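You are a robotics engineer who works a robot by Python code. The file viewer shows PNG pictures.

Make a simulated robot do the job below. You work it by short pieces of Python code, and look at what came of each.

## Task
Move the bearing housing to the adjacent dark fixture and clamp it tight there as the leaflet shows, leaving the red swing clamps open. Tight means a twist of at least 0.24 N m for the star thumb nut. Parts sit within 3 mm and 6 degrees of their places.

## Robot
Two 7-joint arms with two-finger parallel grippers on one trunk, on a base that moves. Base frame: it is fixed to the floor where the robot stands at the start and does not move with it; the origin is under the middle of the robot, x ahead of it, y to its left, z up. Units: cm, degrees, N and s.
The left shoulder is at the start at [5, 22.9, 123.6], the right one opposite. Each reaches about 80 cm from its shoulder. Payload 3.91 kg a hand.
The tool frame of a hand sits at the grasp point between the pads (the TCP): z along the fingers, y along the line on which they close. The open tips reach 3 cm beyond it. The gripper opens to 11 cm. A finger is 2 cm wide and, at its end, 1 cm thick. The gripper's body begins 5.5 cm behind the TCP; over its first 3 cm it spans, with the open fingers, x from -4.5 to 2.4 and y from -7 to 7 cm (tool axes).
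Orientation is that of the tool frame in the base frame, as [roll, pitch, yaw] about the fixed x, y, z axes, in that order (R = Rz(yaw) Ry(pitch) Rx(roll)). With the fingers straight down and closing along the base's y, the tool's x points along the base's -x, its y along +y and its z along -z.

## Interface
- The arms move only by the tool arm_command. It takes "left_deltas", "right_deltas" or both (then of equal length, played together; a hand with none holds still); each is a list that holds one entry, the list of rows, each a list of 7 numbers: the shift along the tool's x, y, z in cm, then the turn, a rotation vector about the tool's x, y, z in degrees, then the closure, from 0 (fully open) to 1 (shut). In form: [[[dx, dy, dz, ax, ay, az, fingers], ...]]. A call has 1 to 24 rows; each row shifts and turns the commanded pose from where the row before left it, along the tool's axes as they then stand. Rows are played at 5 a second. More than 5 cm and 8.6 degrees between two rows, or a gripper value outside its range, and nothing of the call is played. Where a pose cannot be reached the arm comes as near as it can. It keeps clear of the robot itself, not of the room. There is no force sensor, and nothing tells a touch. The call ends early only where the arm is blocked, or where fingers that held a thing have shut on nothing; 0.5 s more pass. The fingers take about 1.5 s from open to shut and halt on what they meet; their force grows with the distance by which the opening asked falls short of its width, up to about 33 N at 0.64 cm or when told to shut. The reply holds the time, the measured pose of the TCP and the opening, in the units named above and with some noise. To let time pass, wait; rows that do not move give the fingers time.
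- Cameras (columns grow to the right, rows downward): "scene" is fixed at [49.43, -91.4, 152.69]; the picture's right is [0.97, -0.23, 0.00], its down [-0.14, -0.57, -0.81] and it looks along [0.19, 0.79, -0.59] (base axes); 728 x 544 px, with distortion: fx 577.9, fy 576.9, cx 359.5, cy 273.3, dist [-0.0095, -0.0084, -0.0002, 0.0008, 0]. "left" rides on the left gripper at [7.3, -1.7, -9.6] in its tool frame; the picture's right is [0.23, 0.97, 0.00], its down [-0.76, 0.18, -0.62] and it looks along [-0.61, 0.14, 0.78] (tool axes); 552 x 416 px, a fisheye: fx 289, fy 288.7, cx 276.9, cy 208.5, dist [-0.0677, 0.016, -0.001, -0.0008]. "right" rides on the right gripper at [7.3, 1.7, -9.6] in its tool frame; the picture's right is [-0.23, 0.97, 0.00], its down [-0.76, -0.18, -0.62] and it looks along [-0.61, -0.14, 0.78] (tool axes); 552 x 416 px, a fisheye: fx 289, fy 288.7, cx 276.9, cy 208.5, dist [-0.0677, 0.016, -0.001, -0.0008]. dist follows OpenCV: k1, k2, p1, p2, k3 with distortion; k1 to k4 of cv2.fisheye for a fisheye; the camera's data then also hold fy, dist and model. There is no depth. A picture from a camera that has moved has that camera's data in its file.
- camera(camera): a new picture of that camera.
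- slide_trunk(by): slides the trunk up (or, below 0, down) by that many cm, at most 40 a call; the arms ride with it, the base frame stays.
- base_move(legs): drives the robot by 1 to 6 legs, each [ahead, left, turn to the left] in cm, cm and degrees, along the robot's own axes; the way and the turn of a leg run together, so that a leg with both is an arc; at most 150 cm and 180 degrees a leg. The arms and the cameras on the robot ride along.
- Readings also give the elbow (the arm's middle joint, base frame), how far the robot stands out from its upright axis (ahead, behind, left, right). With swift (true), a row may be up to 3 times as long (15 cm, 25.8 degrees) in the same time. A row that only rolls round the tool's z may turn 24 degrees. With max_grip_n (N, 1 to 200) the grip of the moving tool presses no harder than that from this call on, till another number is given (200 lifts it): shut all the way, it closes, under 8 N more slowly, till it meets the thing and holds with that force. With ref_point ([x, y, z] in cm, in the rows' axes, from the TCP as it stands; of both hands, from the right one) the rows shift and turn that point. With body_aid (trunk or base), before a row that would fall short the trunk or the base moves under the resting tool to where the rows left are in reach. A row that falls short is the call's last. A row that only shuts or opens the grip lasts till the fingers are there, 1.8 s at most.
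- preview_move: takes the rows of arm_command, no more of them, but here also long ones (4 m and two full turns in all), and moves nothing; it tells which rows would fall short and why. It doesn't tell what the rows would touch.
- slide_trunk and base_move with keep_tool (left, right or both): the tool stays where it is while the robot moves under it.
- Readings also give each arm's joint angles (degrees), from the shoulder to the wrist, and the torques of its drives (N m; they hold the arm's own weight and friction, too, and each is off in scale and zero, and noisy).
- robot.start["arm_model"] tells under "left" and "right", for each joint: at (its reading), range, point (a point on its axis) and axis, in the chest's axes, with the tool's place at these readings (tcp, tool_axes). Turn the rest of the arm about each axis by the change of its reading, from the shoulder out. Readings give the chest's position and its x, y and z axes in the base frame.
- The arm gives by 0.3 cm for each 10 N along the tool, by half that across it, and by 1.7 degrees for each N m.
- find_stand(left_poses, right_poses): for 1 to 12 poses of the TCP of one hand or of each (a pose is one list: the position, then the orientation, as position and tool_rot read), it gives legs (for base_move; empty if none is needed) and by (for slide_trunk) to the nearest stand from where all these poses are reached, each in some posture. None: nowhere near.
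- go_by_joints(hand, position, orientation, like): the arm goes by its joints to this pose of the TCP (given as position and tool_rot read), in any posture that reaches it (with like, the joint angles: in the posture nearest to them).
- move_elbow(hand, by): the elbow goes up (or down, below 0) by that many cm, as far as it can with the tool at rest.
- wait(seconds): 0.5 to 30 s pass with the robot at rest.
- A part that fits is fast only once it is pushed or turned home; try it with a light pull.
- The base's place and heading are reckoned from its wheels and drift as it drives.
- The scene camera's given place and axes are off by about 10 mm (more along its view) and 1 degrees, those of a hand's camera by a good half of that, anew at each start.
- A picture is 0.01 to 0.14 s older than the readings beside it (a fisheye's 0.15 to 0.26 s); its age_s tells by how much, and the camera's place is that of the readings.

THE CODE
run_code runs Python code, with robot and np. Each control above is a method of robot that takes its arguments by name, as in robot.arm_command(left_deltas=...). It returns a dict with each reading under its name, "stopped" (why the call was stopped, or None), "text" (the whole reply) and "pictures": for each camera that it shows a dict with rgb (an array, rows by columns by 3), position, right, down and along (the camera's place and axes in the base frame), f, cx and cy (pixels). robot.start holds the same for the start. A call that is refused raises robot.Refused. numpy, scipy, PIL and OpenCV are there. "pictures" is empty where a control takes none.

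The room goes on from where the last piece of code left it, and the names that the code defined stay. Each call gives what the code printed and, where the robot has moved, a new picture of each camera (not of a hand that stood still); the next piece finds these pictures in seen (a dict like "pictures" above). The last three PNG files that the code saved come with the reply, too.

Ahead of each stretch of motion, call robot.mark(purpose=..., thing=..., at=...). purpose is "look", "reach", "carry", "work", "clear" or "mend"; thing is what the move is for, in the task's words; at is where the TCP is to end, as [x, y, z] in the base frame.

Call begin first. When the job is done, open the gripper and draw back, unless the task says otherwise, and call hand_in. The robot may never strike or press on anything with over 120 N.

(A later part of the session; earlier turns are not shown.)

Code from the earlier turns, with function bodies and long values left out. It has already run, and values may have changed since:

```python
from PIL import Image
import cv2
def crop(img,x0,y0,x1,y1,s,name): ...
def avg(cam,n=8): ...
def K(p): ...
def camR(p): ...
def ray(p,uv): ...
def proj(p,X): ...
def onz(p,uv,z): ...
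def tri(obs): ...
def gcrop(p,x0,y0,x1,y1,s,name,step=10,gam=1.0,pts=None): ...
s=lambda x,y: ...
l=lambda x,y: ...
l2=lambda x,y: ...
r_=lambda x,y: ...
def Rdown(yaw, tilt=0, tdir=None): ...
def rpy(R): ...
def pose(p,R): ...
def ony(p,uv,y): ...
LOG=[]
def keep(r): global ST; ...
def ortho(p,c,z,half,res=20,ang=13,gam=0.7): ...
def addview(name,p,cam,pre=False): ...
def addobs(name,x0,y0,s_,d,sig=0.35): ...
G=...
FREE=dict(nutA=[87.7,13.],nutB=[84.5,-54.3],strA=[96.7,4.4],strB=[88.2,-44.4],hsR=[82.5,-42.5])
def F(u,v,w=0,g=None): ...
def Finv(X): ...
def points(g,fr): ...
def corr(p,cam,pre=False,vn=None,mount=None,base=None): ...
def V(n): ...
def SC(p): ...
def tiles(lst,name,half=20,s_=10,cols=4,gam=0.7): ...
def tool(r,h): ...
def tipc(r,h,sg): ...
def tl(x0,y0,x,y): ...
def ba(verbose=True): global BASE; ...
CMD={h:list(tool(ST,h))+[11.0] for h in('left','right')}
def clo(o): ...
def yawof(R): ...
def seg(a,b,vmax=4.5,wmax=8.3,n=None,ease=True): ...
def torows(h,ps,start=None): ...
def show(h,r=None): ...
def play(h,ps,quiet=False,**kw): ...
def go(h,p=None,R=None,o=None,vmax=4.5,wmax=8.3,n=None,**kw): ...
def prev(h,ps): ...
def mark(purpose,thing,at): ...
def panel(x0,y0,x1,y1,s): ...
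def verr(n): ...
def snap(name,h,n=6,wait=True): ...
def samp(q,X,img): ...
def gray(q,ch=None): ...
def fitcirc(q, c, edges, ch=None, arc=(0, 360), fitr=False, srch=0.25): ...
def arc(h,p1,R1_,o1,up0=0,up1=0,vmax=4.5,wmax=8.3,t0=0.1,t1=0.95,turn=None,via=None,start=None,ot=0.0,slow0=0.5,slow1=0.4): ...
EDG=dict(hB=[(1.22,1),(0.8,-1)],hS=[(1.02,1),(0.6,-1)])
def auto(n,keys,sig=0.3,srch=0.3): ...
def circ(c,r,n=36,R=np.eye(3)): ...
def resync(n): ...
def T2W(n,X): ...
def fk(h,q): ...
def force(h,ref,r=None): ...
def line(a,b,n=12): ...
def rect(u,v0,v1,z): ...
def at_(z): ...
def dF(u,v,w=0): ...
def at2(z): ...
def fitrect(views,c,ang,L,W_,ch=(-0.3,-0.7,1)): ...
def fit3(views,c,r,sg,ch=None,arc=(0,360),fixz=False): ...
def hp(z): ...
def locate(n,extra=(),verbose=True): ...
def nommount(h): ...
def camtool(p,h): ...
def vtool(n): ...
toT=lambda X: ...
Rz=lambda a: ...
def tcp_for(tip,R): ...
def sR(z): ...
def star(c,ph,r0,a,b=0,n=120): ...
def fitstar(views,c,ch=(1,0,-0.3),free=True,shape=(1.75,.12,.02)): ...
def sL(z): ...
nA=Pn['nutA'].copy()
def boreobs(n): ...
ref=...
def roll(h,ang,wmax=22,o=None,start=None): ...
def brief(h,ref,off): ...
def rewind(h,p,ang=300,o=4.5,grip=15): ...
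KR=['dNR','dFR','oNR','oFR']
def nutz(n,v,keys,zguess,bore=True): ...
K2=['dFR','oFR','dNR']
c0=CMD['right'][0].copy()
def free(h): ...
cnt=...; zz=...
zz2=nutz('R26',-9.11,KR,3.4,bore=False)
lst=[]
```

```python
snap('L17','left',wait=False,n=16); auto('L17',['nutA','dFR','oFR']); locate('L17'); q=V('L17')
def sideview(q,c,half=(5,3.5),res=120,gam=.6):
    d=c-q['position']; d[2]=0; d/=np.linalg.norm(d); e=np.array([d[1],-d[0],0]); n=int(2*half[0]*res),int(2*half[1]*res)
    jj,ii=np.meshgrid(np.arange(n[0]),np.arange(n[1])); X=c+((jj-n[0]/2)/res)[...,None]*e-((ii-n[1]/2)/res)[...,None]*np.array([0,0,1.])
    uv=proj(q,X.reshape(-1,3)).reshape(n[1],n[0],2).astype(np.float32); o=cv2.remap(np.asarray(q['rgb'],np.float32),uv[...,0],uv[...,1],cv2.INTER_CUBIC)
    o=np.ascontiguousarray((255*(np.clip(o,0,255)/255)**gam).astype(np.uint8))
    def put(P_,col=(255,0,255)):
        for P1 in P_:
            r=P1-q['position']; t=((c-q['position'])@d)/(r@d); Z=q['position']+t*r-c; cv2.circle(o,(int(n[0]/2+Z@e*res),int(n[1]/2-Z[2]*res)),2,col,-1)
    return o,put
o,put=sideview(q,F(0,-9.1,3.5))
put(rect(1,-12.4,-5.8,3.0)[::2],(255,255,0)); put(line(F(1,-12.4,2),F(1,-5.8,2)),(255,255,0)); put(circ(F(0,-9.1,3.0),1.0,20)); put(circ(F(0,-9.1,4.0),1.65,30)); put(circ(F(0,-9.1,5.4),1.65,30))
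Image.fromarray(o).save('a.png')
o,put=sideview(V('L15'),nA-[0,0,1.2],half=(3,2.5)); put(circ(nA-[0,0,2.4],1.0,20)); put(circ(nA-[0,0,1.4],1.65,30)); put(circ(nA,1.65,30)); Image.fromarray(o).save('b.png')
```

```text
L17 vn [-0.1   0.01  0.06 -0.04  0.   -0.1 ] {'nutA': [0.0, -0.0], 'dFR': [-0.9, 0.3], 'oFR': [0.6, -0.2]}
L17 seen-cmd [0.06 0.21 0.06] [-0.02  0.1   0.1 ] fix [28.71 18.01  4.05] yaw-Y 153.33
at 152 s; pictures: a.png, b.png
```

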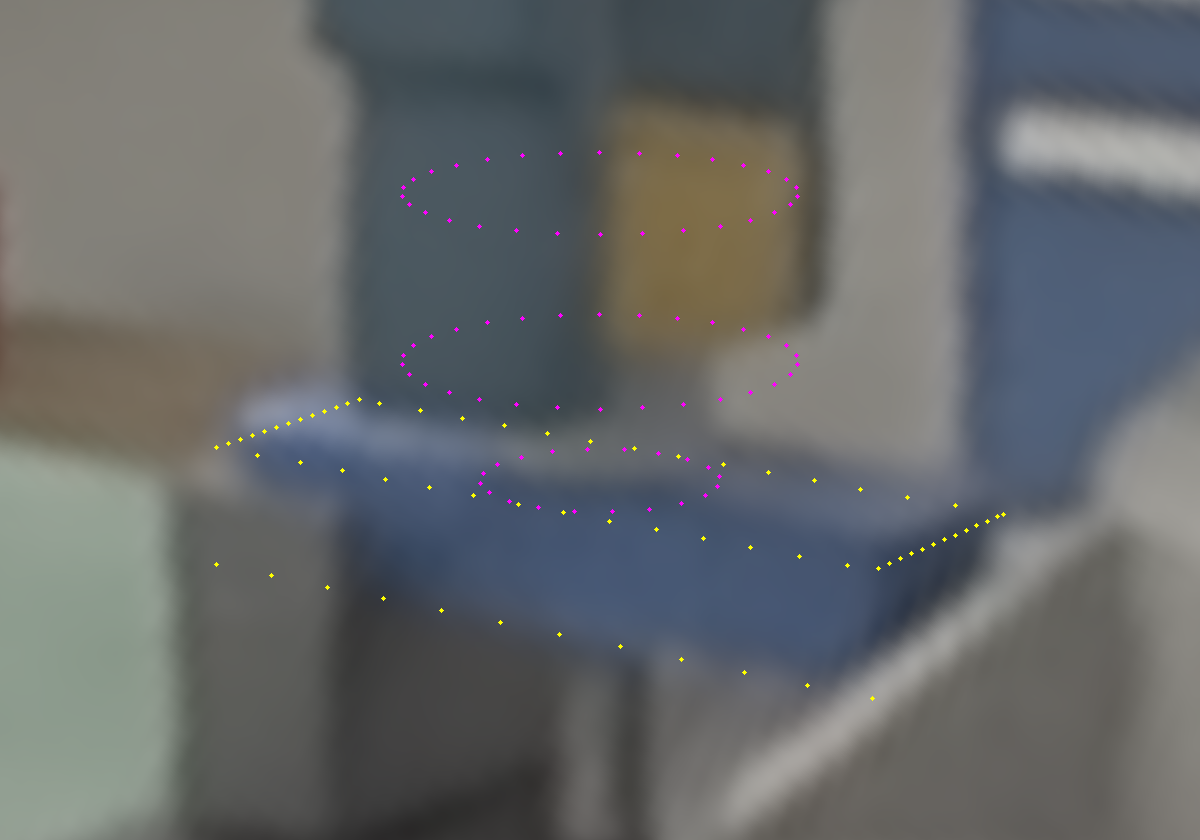

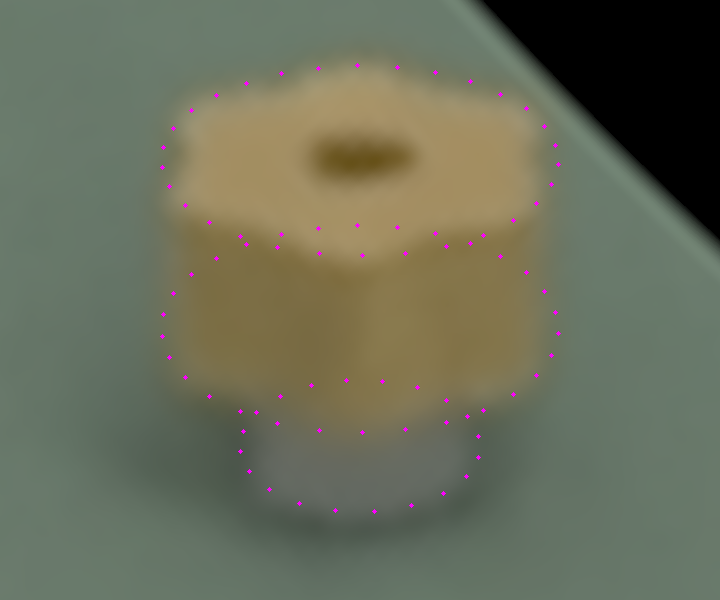

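```python
rewind('right',CMD['right'][0]+[0,0.02,-0.08],ang=55,grip=200); brief('right',ref,3.55)
def tighten(h,ref,off,sgn,t0,goal=0.42,step=1.5,maxang=30):
    a=0
    while a<maxang:
        c=CMD[h]; play(h,[(c[0],c[1]@Rz(step),0)],quiet=True); a+=step; brief(h,ref,off)
        t=sgn*(ST[h+'_joint torques'][6]-t0)
        if t>=goal or ST[h+'_opening']>3.0: break
    return a
t0R=np.mean([r['right_joint torques'][6] for r in LOG[:60]]); t0L=np.mean([r['left_joint torques'][6] for r in LOG[-25:]]); print(t0R,t0L,np.std([r['right_joint torques'][6] for r in LOG[:60]]))
print(tighten('right',ref,3.55,1,t0R,maxang=9))
```

```text
t 154.7 nutbottom [ 0.08 -9.01  3.37] cmdz 3.43 lag -0.40 q7 108.1 tau7 -0.02 open 2.92 F [-0.31 -0.22 -0.09] None
0.030166666666666668 -0.07400000000000001 0.018483476104047332
t 155.2 nutbottom [ 0.09 -9.01  3.37] cmdz 3.43 lag -0.10 q7 109.3 tau7 -0.04 open 2.9 F [-0.35 -0.38  0.15] None
t 155.7 nutbottom [ 0.09 -9.01  3.37] cmdz 3.43 lag -0.00 q7 110.7 tau7 0.16 open 2.83 F [-0.01 -0.02 -0.65] None
t 156.2 nutbottom [ 0.08 -9.01  3.37] cmdz 3.43 lag 0.50 q7 111.7 tau7 0.38 open 2.82 F [-0.15 -0.23 -0.06] None
t 156.7 nutbottom [ 0.06 -9.    3.37] cmdz 3.43 lag 1.10 q7 112.7 tau7 0.55 open 2.82 F [ 0.02 -0.39  0.05] None
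6.0
at 157 s; pictures: scene, right
```

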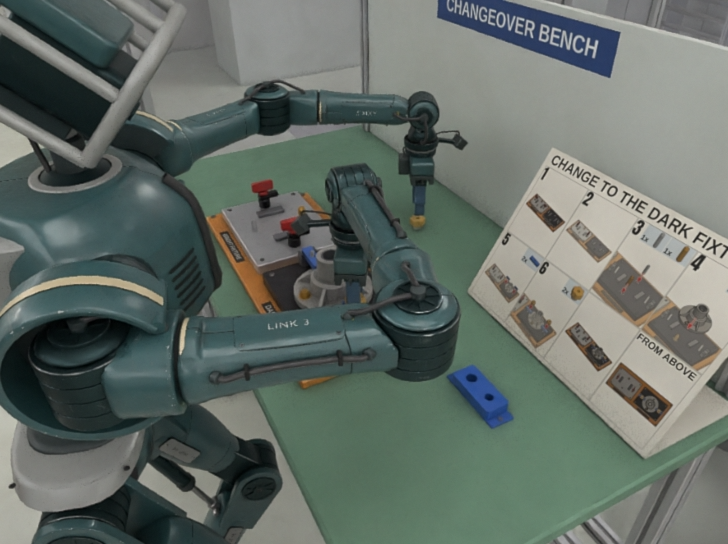

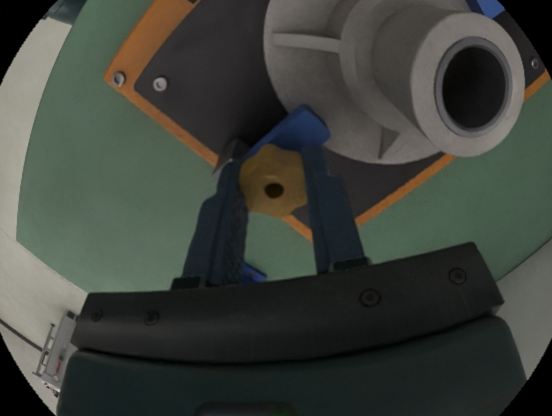

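```python
snap('R27','right'); brief('right',ref,3.55); nutz('R27',-9.11,['dNR','oNR','dFL'],3.3)
snap('L18','left',wait=False,n=16); auto('L18',['nutA','dFR','oFR']); locate('L18',verbose=False); q=V('L18')
o,put=sideview(q,F(0,-9.1,3.5)); Image.fromarray(o).save('a.png')
X=np.vstack([rect(1,-12.4,-5.8,3.0),rect(1,-12.4,-5.8,2.0)]); gcrop(V('R27'),210,90,350,230,8,'b.png',gam=.55,pts=proj(V('R27'),X[::2]))
```

```text
t 157.2 nutbottom [ 0.06 -9.    3.37] cmdz 3.43 lag 0.80 q7 112.9 tau7 0.4 open 2.82 F [-0.31 -0.93  0.19] None
R27 nut bottom by axis [ 0.04 -9.08  3.31] tcp [ 0.05 -9.05  6.9 ] top in tool [-0.   -0.03  1.19]
at 157 s; pictures: scene, a.png, b.png
```

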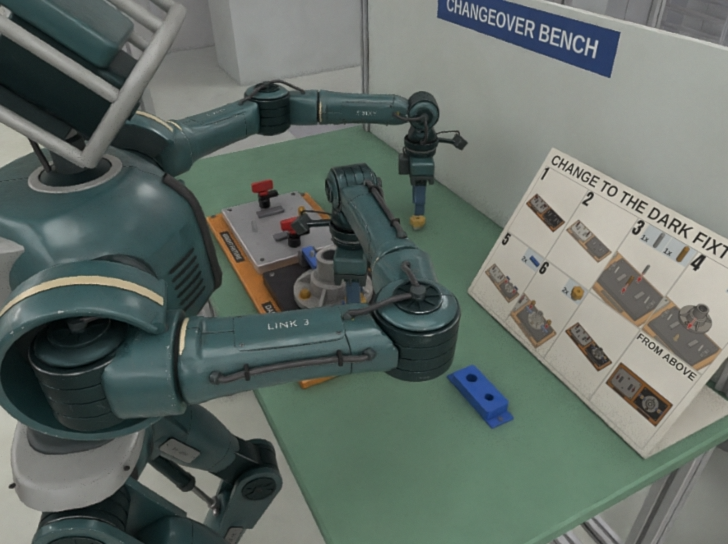

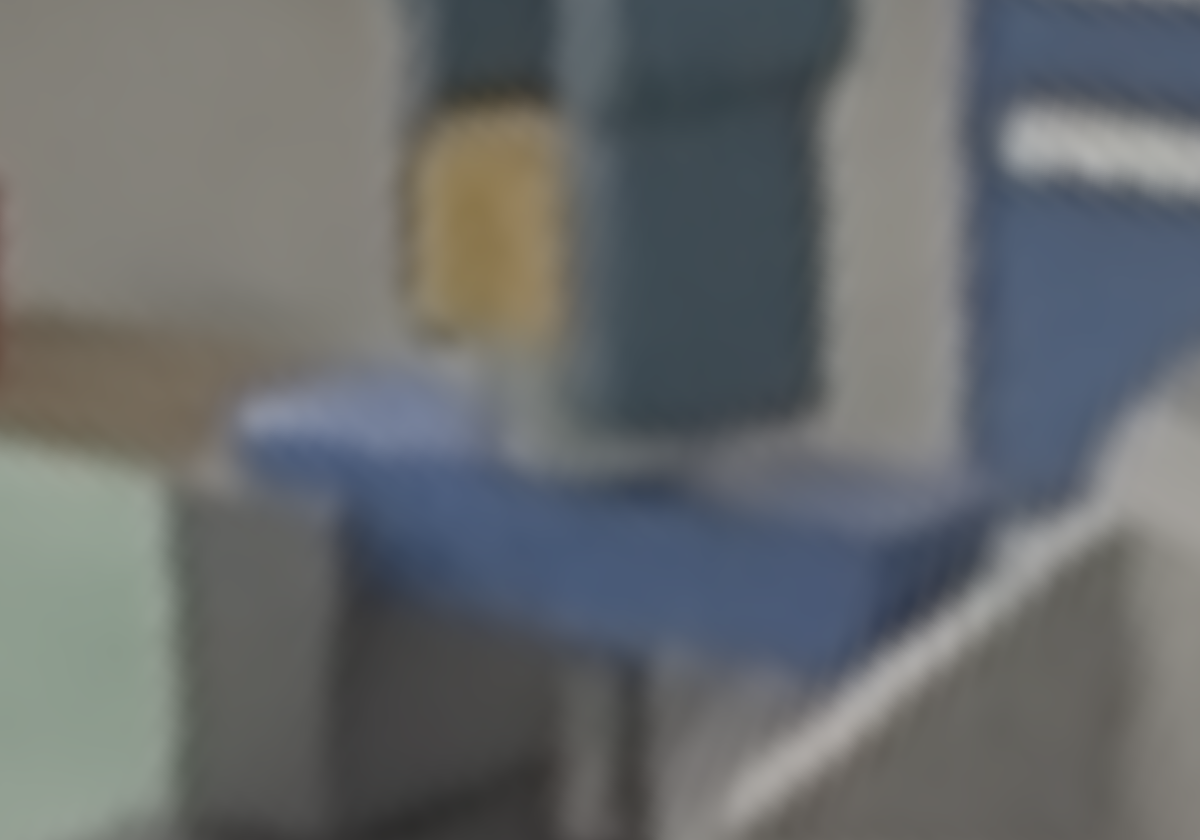

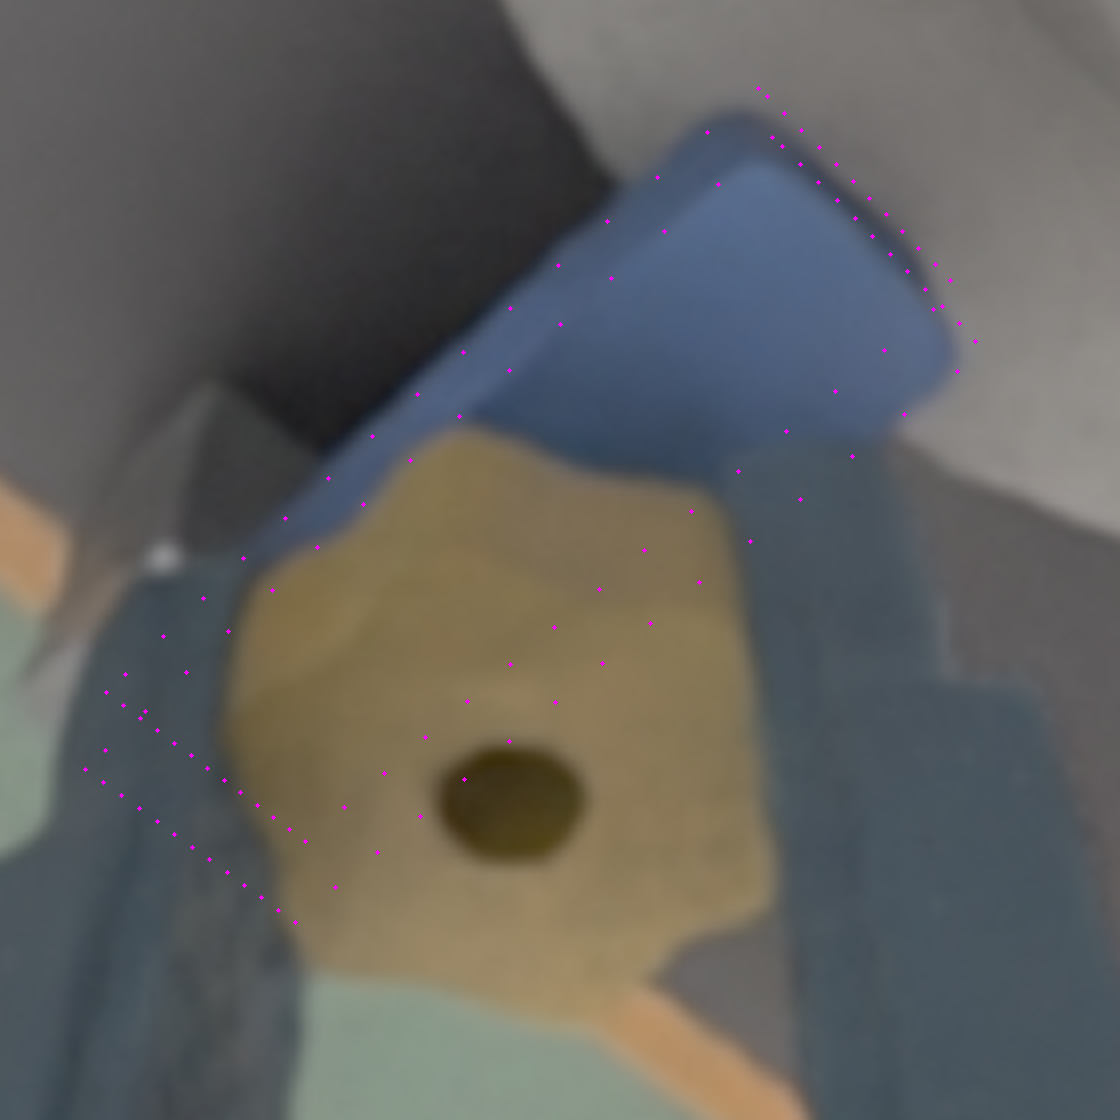

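```python
for i in range(2):
    keep(robot.wait(seconds=0.5)); brief('right',ref,3.55)
```

```text
t 157.7 nutbottom [ 0.06 -9.    3.37] cmdz 3.43 lag 0.70 q7 113.2 tau7 0.48 open 2.82 F [ 0.57  0.54 -1.07] None
t 158.2 nutbottom [ 0.06 -9.    3.37] cmdz 3.43 lag 0.50 q7 113.3 tau7 0.24 open 2.82 F [-0.18 -0.93  0.37] None
at 158 s; pictures: scene
```

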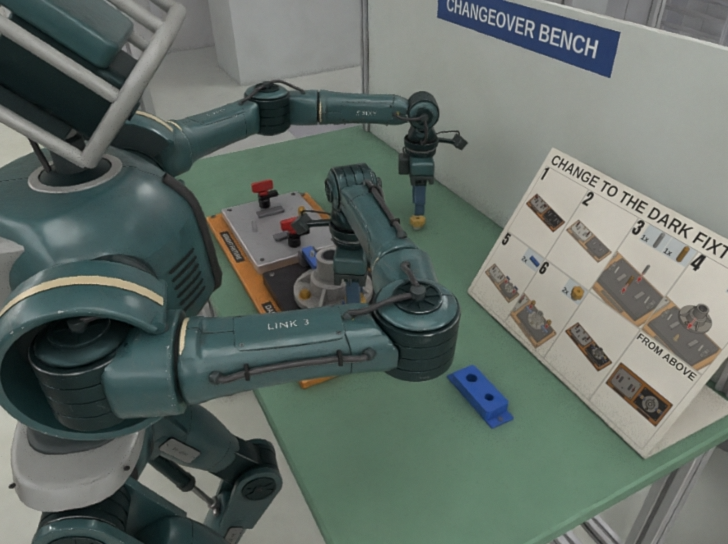

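```python
c=CMD['right']; rest=F(8,-30,15)
mark('clear','star thumb nut',rest)
st=(c[0]+[0,0,3.0],c[1],4.8)
ps=[(c[0],c[1],4.8),(c[0]+[0,0,1.0],c[1],4.8),st]+arc('right',rest,c[1],4.8,up0=6,start=st,slow0=0.8,slow1=0.4)
play('right',ps)
S28=avg('scene',10); qs=SC(S28)
o,put=sideview(qs,F(0,-9.1,3.5),half=(5,4.5),res=100,gam=.8); put(circ(F(0,-9.1,5.7),1.65,30)); put(rect(1,-12.4,-5.8,3.2)[::2],(255,255,0)); Image.fromarray(o).save('a.png')
eL=np.mean([verr(n)[0] for n in('L17','L18')],0); x,_=fitstar([V('L18')],nA,free=False,shape=(1.56,.125,0)); print(x)
RnA=Rdown(120+(x[2]+46.5)/2-0.15)
gN=nA+[0,0,1.45]-eL*0.85; refL=LOG[-3:]
mark('reach','star thumb nut',gN)
play('left',[(gN+[0,0,z],RnA,4.4) for z in(3.2,1.7,0.6,0)]+[(gN,RnA,0)],max_grip_n=200); print(force('left',refL))
p=snap('L19','left')
gcrop(V('L19'),190,100,370,260,6,'b.png',gam=0.7,pts=proj(V('L19'),[nA]))
```

```text
right t 160.9 p [ 78.28 -37.59 104.97] yaw -21.4 err [-0.22 -0.2   0.02] [ 0.  -0.  -0.4] open 4.82 stop None
   q [93.8, 32.2, -80.2, 91.1, 93.4, -101.6, 80.7] tau [13.78, -0.07, 3.98, 0.05, -0.16, 0.0, 0.06]
L17 seen-cmd [0.06 0.21 0.06] [-0.02  0.1   0.1 ] fix [28.71 18.01  4.05] yaw-Y 153.33
L18 seen-cmd [0.06 0.21 0.07] [-0.02  0.1   0.09] fix [28.71 18.01  4.05] yaw-Y 153.32
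[ 0.01 -0.   46.51]
left t 162.7 p [87.62 13.95 89.97] yaw 166.5 err [-0.12  0.19  0.05] [0.02 0.1  0.15] open 2.82 stop None
   q [84.0, 43.6, -92.1, 56.4, -90.2, 82.5, -0.3] tau [14.56, 1.33, 5.73, -1.05, 0.05, 0.04, -0.08]
[-0.07  0.23  0.66]
at 163 s; pictures: scene, right, left, a.png, b.png
```

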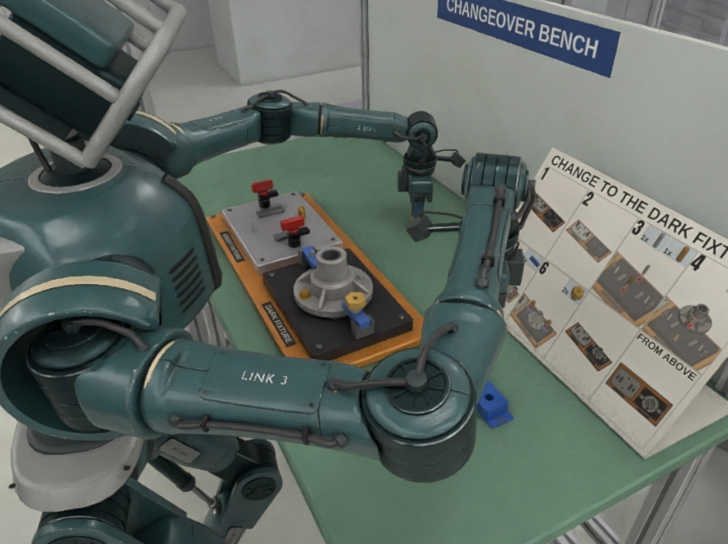

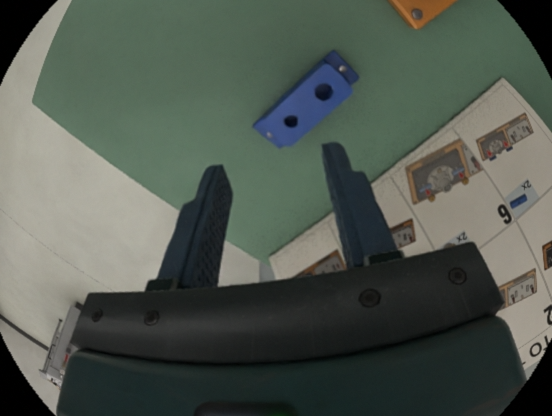

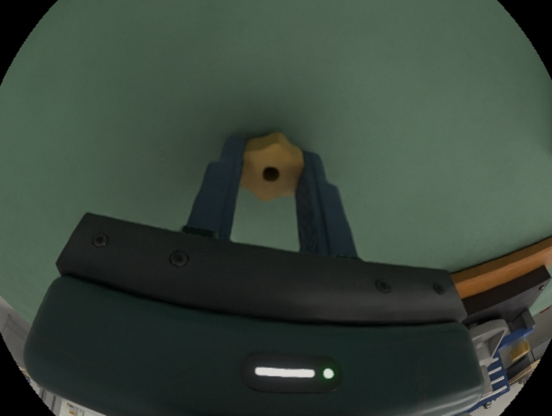

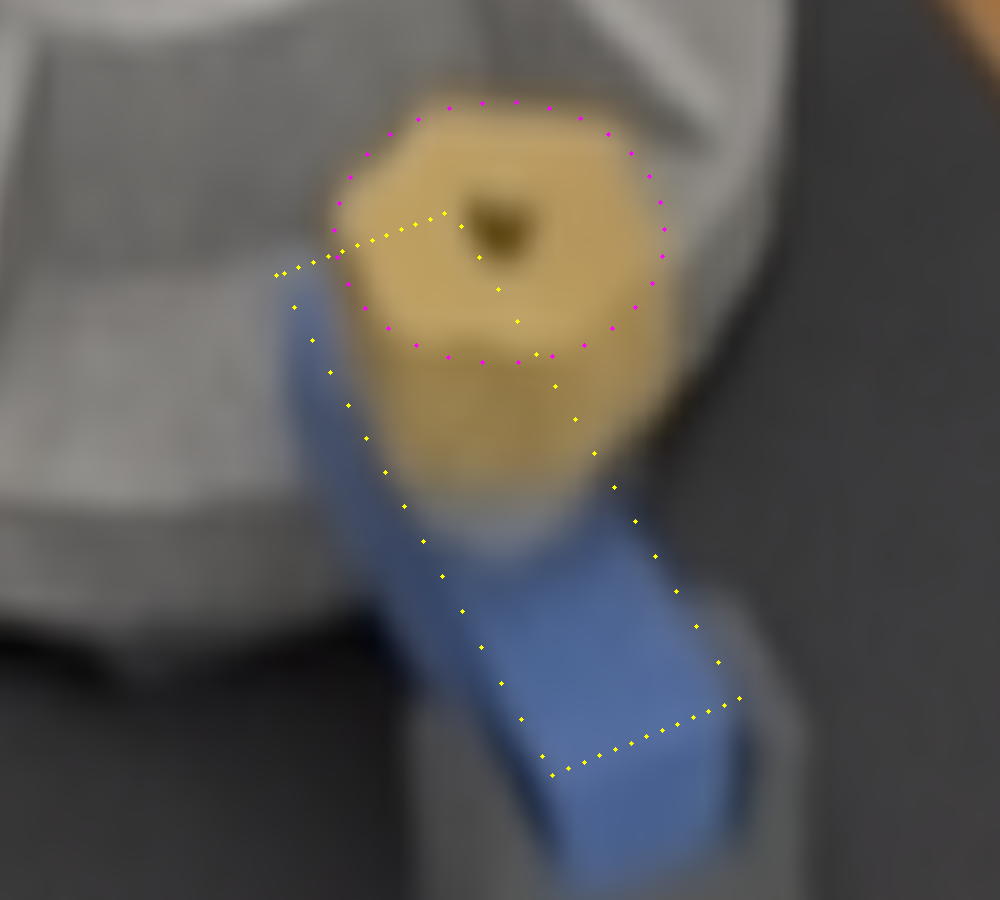

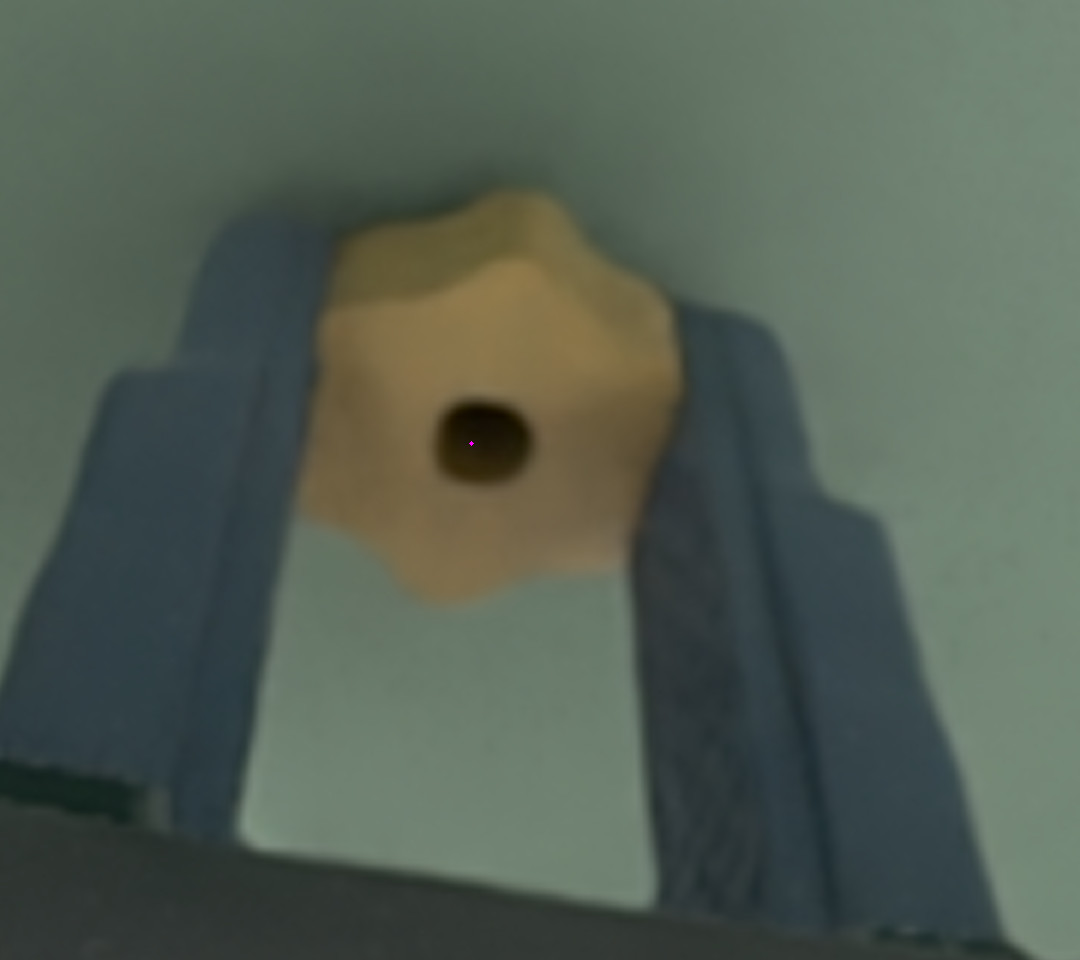

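```python
q=V('L19'); zn=G['zt']+2.4
c,_,_=fitcirc(q,onz(q,(190+484/6,100+442/6),zn),[(.42,-1)])
p18,R18=vtool('L19'); nTL=(c-p18)@R18; upNL=R18.T@[0,0,1.]; print('nut top in tool',nTL,upNL*57.3,yawof(R18),p18,ST['left_position'])
RnS=Rdown(274)
hov=F(0.01,9.10,5.2+2.4)-RnS@nTL-[0.03,0.15,0.1]
ps=arc('left',hov,RnS,0,up0=13,up1=8,slow0=0.3,slow1=0.25,t0=0.04,t1=0.97,turn=107.6)
print(np.array([Finv(p_)-[0,0,4.0] for p_,R_,o_ in ps]).T)
t=robot.preview_move(left_deltas=[torows('left',ps+[(hov-[0,0,2],RnS,0)])])['text']; print(t)
if t.startswith('every row'):
    mark('carry','star thumb nut',hov-[0,0,1.3]); play('left',ps)
    p=snap('L20','left'); S20=avg('scene',6)
    gcrop(V('L20'),0,0,552,290,2.8,'a.png',gam=0.7,pts=proj(V('L20'),list(points(G,FREE).values())))
```

```text
nut top in tool [0.05 0.02 1.49] [ -0.07  -0.01 -57.3 ] 166.5897164894598 [87.75 13.88 90.02] [87.62, 13.96, 89.97]
[[28.44 27.67 26.33 24.59 22.61 20.48 18.25 15.95 13.6  11.21  8.81  6.4   4.01  1.75  0.1  -0.08]
 [17.72 17.49 17.07 16.53 15.92 15.26 14.58 13.87 13.14 12.4  11.66 10.92 10.18  9.48  8.97  8.92]
 [-2.77 -0.27  1.82  3.57  5.01  6.19  7.15  7.92  8.49  8.89  9.09  9.05  8.7   7.84  6.02  4.99]]
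every row is in reach
left t 166.9 p [61.9  -1.28 99.15] yaw -86.1 err [0.04 0.01 0.21] [ 0.09  0.11 -0.1 ] open 2.82 stop None
   q [96.2, 64.8, -91.1, 133.9, -84.8, 91.6, 163.4] tau [7.77, -0.31, 5.42, -1.55, -0.04, 0.02, -0.04]
at 167 s; pictures: scene, left, a.png
```

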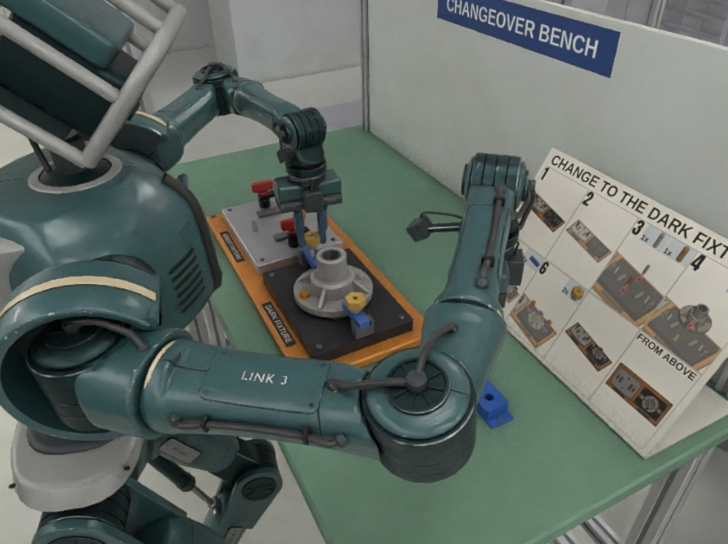

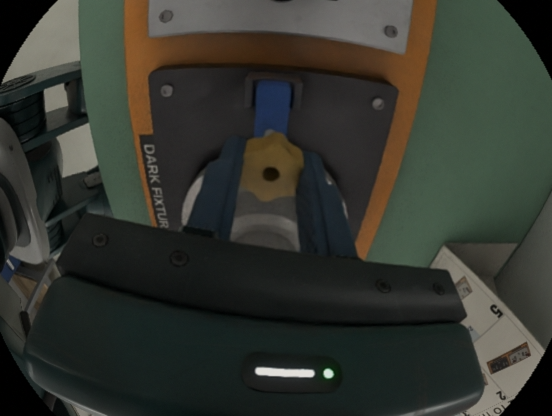

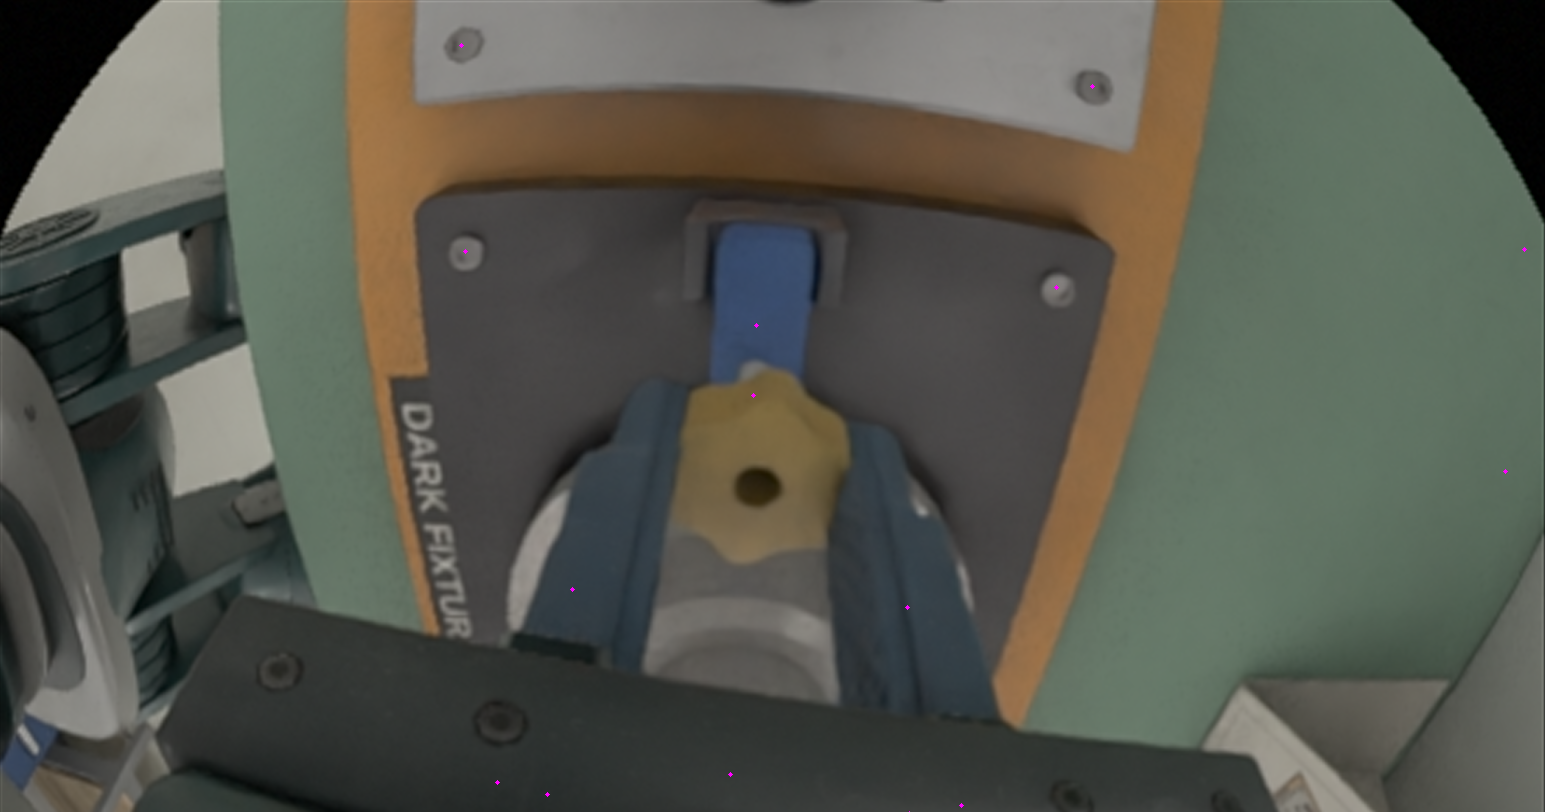

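```python
KL=['dNL','dFL','bNR','bFR']
auto('L20',KL); locate('L20'); q=V('L20')
c,_,_=fitcirc(q,T2W('L20',nTL),[(.42,-1)]); nb=Finv(c-vtool('L20')[1]@upNL*2.4); print('top',Finv(T2W('L20',nTL)),Finv(c),'bottom',nb)
d=np.array([0.01,9.11])-nb[:2]; print(d)
if np.linalg.norm(d)<0.35:
    refL=LOG[-2:]; bNL=CMD['left'][0]+dF(*d)-[0,0,nb[2]]; RnS=CMD['left'][1]
    nz=lambda z:bNL+[0,0,z]
    play('left',[(nz(z),RnS,0) for z in(4.9,4.5,4.2,3.95,3.7)]); f=force('left',refL); brief('left',refL,3.89); z=3.7
    while f[2]>-3 and z>3.4:
        z-=0.2; play('left',[(nz(z),RnS,0)],quiet=True); f=force('left',refL); brief('left',refL,3.89)
    p=snap('L21','left'); nutz('L21',9.10,KL,3.9,bore=False); print('nut bottom',Finv(T2W('L21',nTL-upNL*2.4)))
    tiles([(V(n),(272,165)) for n in('L20','L21')],'a.png',half=60,s_=6,cols=2,gam=.6)
```

```text
L20 vn [-0.04  0.02 -0.06  0.04  0.02  0.08] {'dNL': [0.3, -0.2], 'dFL': [-0.2, -0.5], 'bNR': [-0.5, 0.3], 'bFR': [0.4, 0.3]}
L20 seen-cmd [0.16 0.03 0.14] [ 0.15  0.15 -0.09] fix [0.08 8.91 9.13] yaw-Y -99.11
top [0.11 8.96 7.64] [0.11 8.95 7.64] bottom [0.1  8.96 5.24]
[-0.09  0.15]
left t 168.5 p [61.77 -1.08 97.73] yaw -86.1 err [0.04 0.09 0.34] [-0.09 -0.21 -0.1 ] open 2.82 stop None
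   q [94.3, 65.4, -92.1, 134.6, -87.5, 89.9, 163.3] tau [6.12, 0.08, 4.29, -0.31, 0.48, 0.41, -0.1]
t 168.5 nutbottom [-0.12  9.14  3.89] cmdz 3.56 lag -0.10 q7 163.3 tau7 -0.1 open 2.82 F [-2.86  0.72 -3.23] None
L21 nut bottom by axis [-0.01  9.1   3.89] tcp [-0.03  9.02  7.72] top in tool [0.08 0.01 1.42]
nut bottom [-0.    9.07  3.83]
at 169 s; pictures: scene, left, a.png
```

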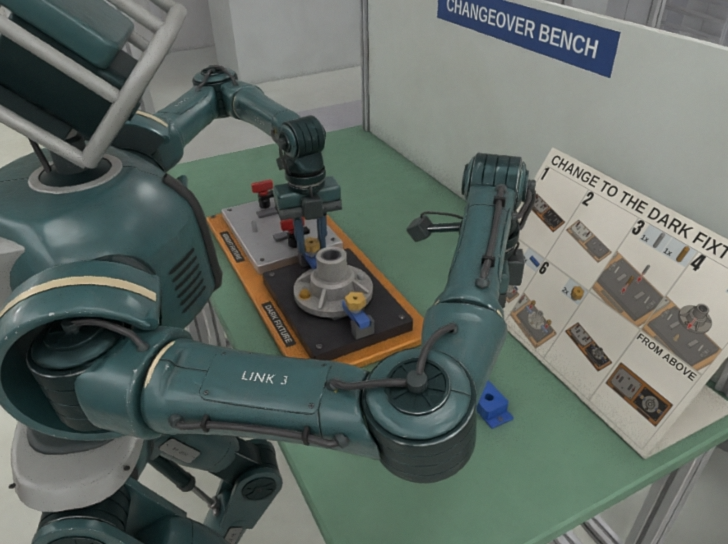

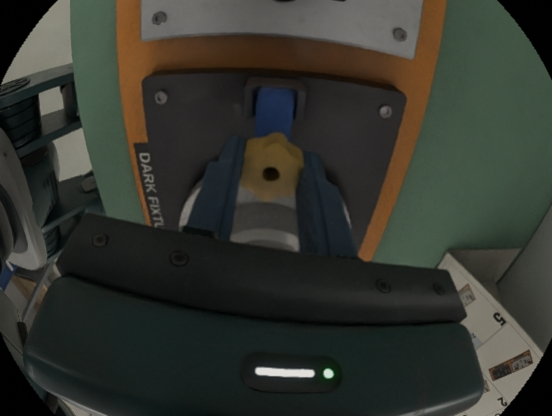

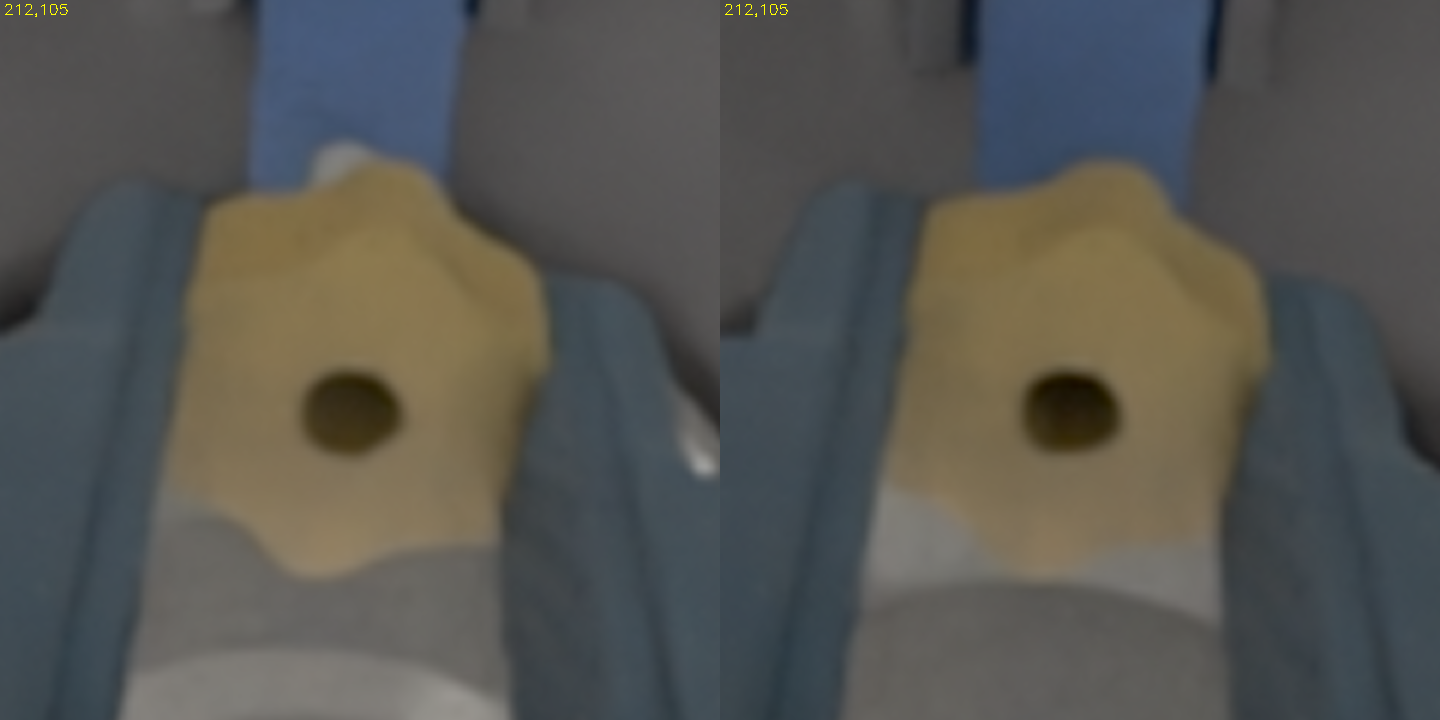

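```python
mark('work','star thumb nut',nz(3.3))
st=(CMD['left'][0]+[0.05,0.04,-0.05],RnS,0)
play('left',[st]+roll('left',325,17,start=st),quiet=True); brief('left',refL,3.89)
c0=CMD['left'][0].copy()
play('left',[(c0+[0,0,0.5],CMD['left'][1],0)],quiet=True); brief('left',refL,3.89)
```

```text
t 174.0 nutbottom [-0.01  9.08  3.82] cmdz 3.51 lag -0.30 q7 -162.1 tau7 -0.17 open 2.82 F [-2.79  3.31 -1.94] None
t 174.4 nutbottom [-0.01  9.09  3.82] cmdz 4.01 lag -0.40 q7 -162.1 tau7 -0.14 open 2.82 F [-3.79  3.89 10.75] None
at 174 s; pictures: scene, left
```

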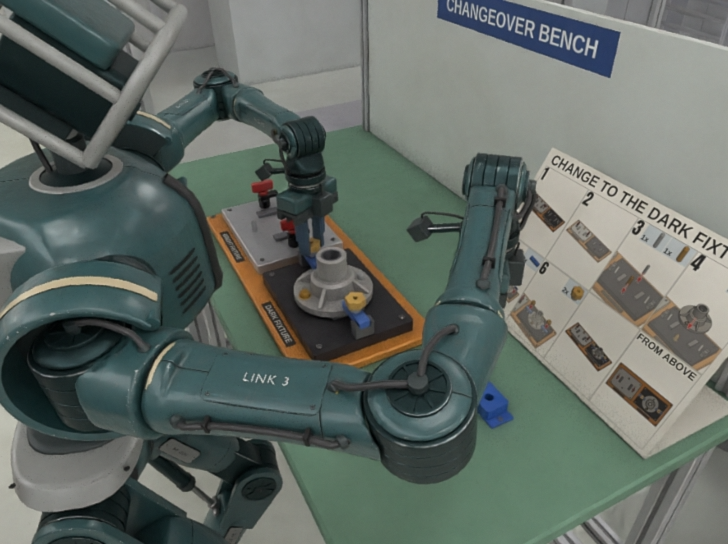

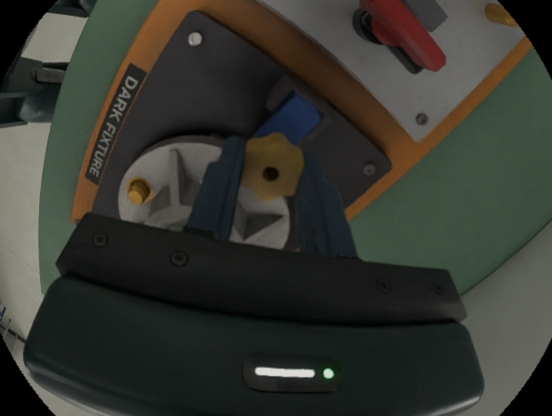

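```python
def vis(n,keys):
    Pn=points(G,FREE); out=[]
    for k in keys:
        u,v=proj(V(n),Pn[k])[0]
        if v>9 and v<205 and np.hypot(u-277,v-208)<295 and not(185<u<360 and v>125): out.append(k)
    return out
play('left',[(c0+[0.04,-0.04,0.1],CMD['left'][1],0)],quiet=True)
rewind('left',c0+[0.04,-0.04,0.0]); brief('left',refL,3.8)
snap('L22','left',wait=False,n=4); print(vis('L22',KL)); zz=nutz('L22',9.10,vis('L22',KL),3.75,bore=False); cnt=23
for i in range(3):
    play('left',roll('left',300,23.5),quiet=True); brief('left',refL,3.8)
    if not free('left'): break
    rewind('left',CMD['left'][0]+[0,0,-0.104]); brief('left',refL,3.8)
    n=f'L{cnt}'; snap(n,'left',wait=False,n=4); zz=nutz(n,9.10,vis(n,KL),zz-0.1,bore=False); cnt+=1
    if not free('left') or zz<3.47: break
```

```text
t 180.2 nutbottom [-0.08  9.22  3.74] cmdz 3.60 lag 0.40 q7 138.7 tau7 -0.1 open 2.88 F [-0.13  0.07 -0.25] None
['dNL', 'dFL', 'bNR']
L22 nut bottom by axis [-0.03  9.12  3.77] tcp [-0.04  9.1   7.52] top in tool [0.01 0.   1.35]
t 183.4 nutbottom [-0.07  9.1   3.71] cmdz 3.60 lag -0.00 q7 -161.7 tau7 -0.16 open 2.88 F [0.17 0.39 3.72] None
t 188.4 nutbottom [-0.07  9.11  3.73] cmdz 3.49 lag 0.50 q7 138.7 tau7 -0.08 open 2.88 F [-0.25 -0.32  0.29] None
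L23 nut bottom by axis [-0.03  9.11  3.66] tcp [-0.02  9.14  7.44] top in tool [-0.03  0.01  1.38]
t 191.6 nutbottom [-0.14  9.12  3.43] cmdz 3.49 lag 0.30 q7 -161.5 tau7 -0.1 open 2.88 F [-0.88 -0.32  4.15] None
t 196.8 nutbottom [-0.12  9.1   3.38] cmdz 3.39 lag 0.30 q7 138.3 tau7 -0.04 open 2.88 F [-0.6  -0.34  0.54] None
L24 nut bottom by axis [-0.04  9.12  3.52] tcp [-0.01  9.14  7.27] top in tool [-0.03  0.    1.35]
t 200.0 nutbottom [-0.06  9.07  3.43] cmdz 3.39 lag -0.10 q7 -161.6 tau7 -0.07 open 2.88 F [-0.04  0.22  3.9 ] None
t 205.4 nutbottom [-0.04  9.1   3.46] cmdz 3.28 lag 0.20 q7 138.3 tau7 -0.11 open 2.88 F [-0.44 -0.2  -1.14] None
L25 nut bottom by axis [-0.04  9.12  3.43] tcp [-0.01  9.16  7.21] top in tool [-0.04  0.    1.38]
at 205 s; pictures: scene, left
```

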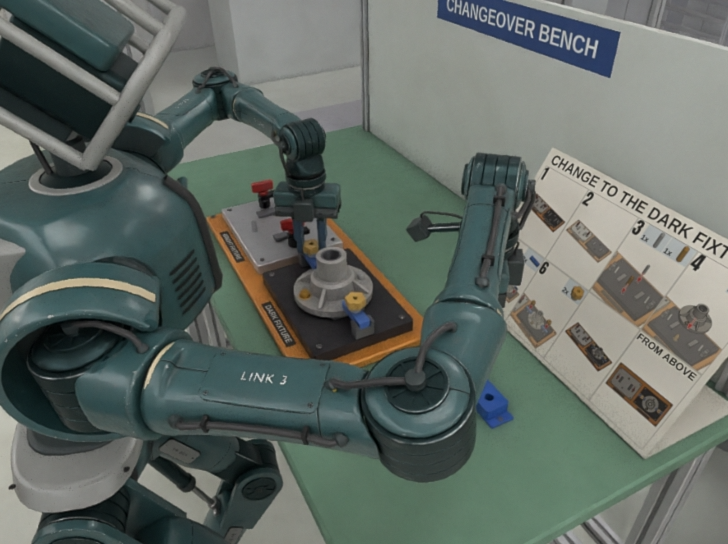

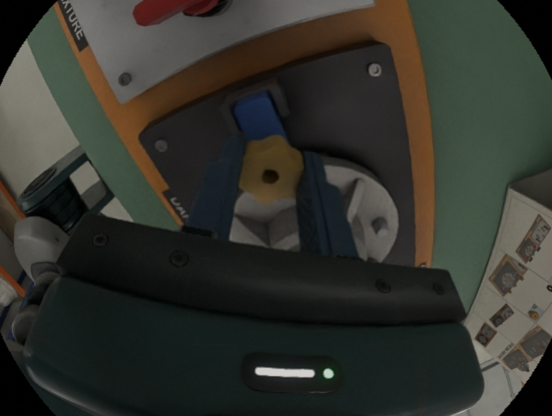

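```python
play('left',roll('left',130,22),quiet=True); brief('left',refL,3.8); a=130
while free('left') and a+20<=305:
    c=CMD['left']; play('left',[(c[0],c[1]@Rz(20),0)],quiet=True); a+=20; print(a,end=' '); brief('left',refL,3.8)
snap('L26','left'); brief('left',refL,3.8)
```

```text
t 207.3 nutbottom [-0.04  9.02  3.42] cmdz 3.28 lag -0.10 q7 8.3 tau7 0.03 open 2.88 F [0.54 0.34 0.31] None
150 t 207.9 nutbottom [-0.06  9.02  3.41] cmdz 3.28 lag 0.10 q7 -11.5 tau7 -0.1 open 2.88 F [ 0.25  2.33 -0.41] None
170 t 208.4 nutbottom [-0.07  9.02  3.4 ] cmdz 3.28 lag 0.10 q7 -31.4 tau7 -0.13 open 2.88 F [0.19 2.83 2.53] None
190 t 209.6 nutbottom [-0.09  9.04  3.4 ] cmdz 3.28 lag 0.40 q7 -51.2 tau7 -0.17 open 2.88 F [2.76 1.49 1.74] None
210 t 210.2 nutbottom [-0.1   9.05  3.39] cmdz 3.28 lag 0.30 q7 -71.3 tau7 -0.19 open 2.88 F [2.45 1.49 2.86] None
t 210.7 nutbottom [-0.1   9.05  3.39] cmdz 3.28 lag 0.30 q7 -71.3 tau7 -0.09 open 2.88 F [2.18 1.59 1.73] None
at 211 s; pictures: scene, left
```

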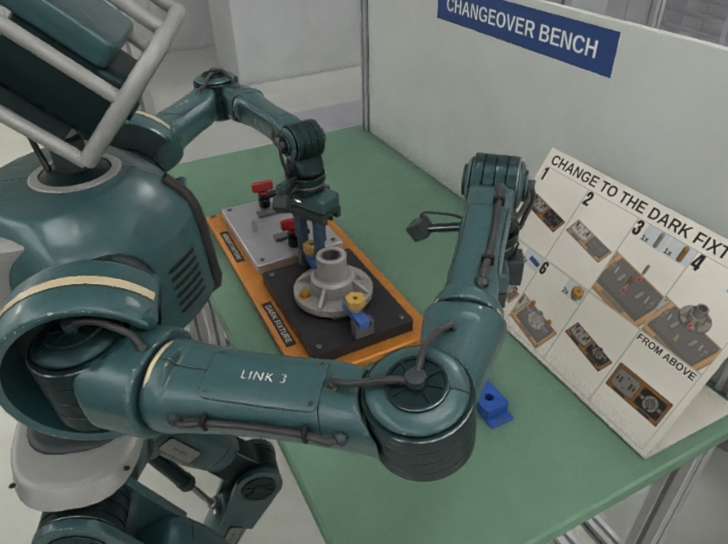

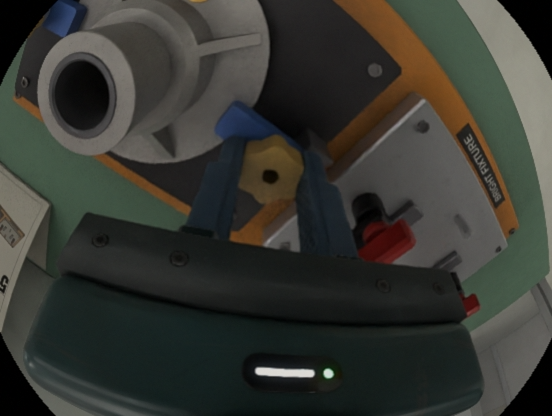

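```python
while a+10<=305:
    c=CMD['left']; play('left',[(c[0],c[1]@Rz(10),0)],quiet=True); a+=10; print(a,end=' '); brief('left',refL,3.8)
    if t0L-ST['left_joint torques'][6]>0.2 or ST['left_opening']>2.95: break
```

```text
220 t 211.3 nutbottom [-0.1   9.05  3.39] cmdz 3.28 lag 0.50 q7 -81.1 tau7 -0.23 open 2.88 F [ 1.58 -0.43  2.51] None
230 t 211.9 nutbottom [-0.09  9.06  3.39] cmdz 3.28 lag 0.70 q7 -90.9 tau7 -0.39 open 2.88 F [1.3  0.07 2.09] None
at 212 s; pictures: scene, left
```

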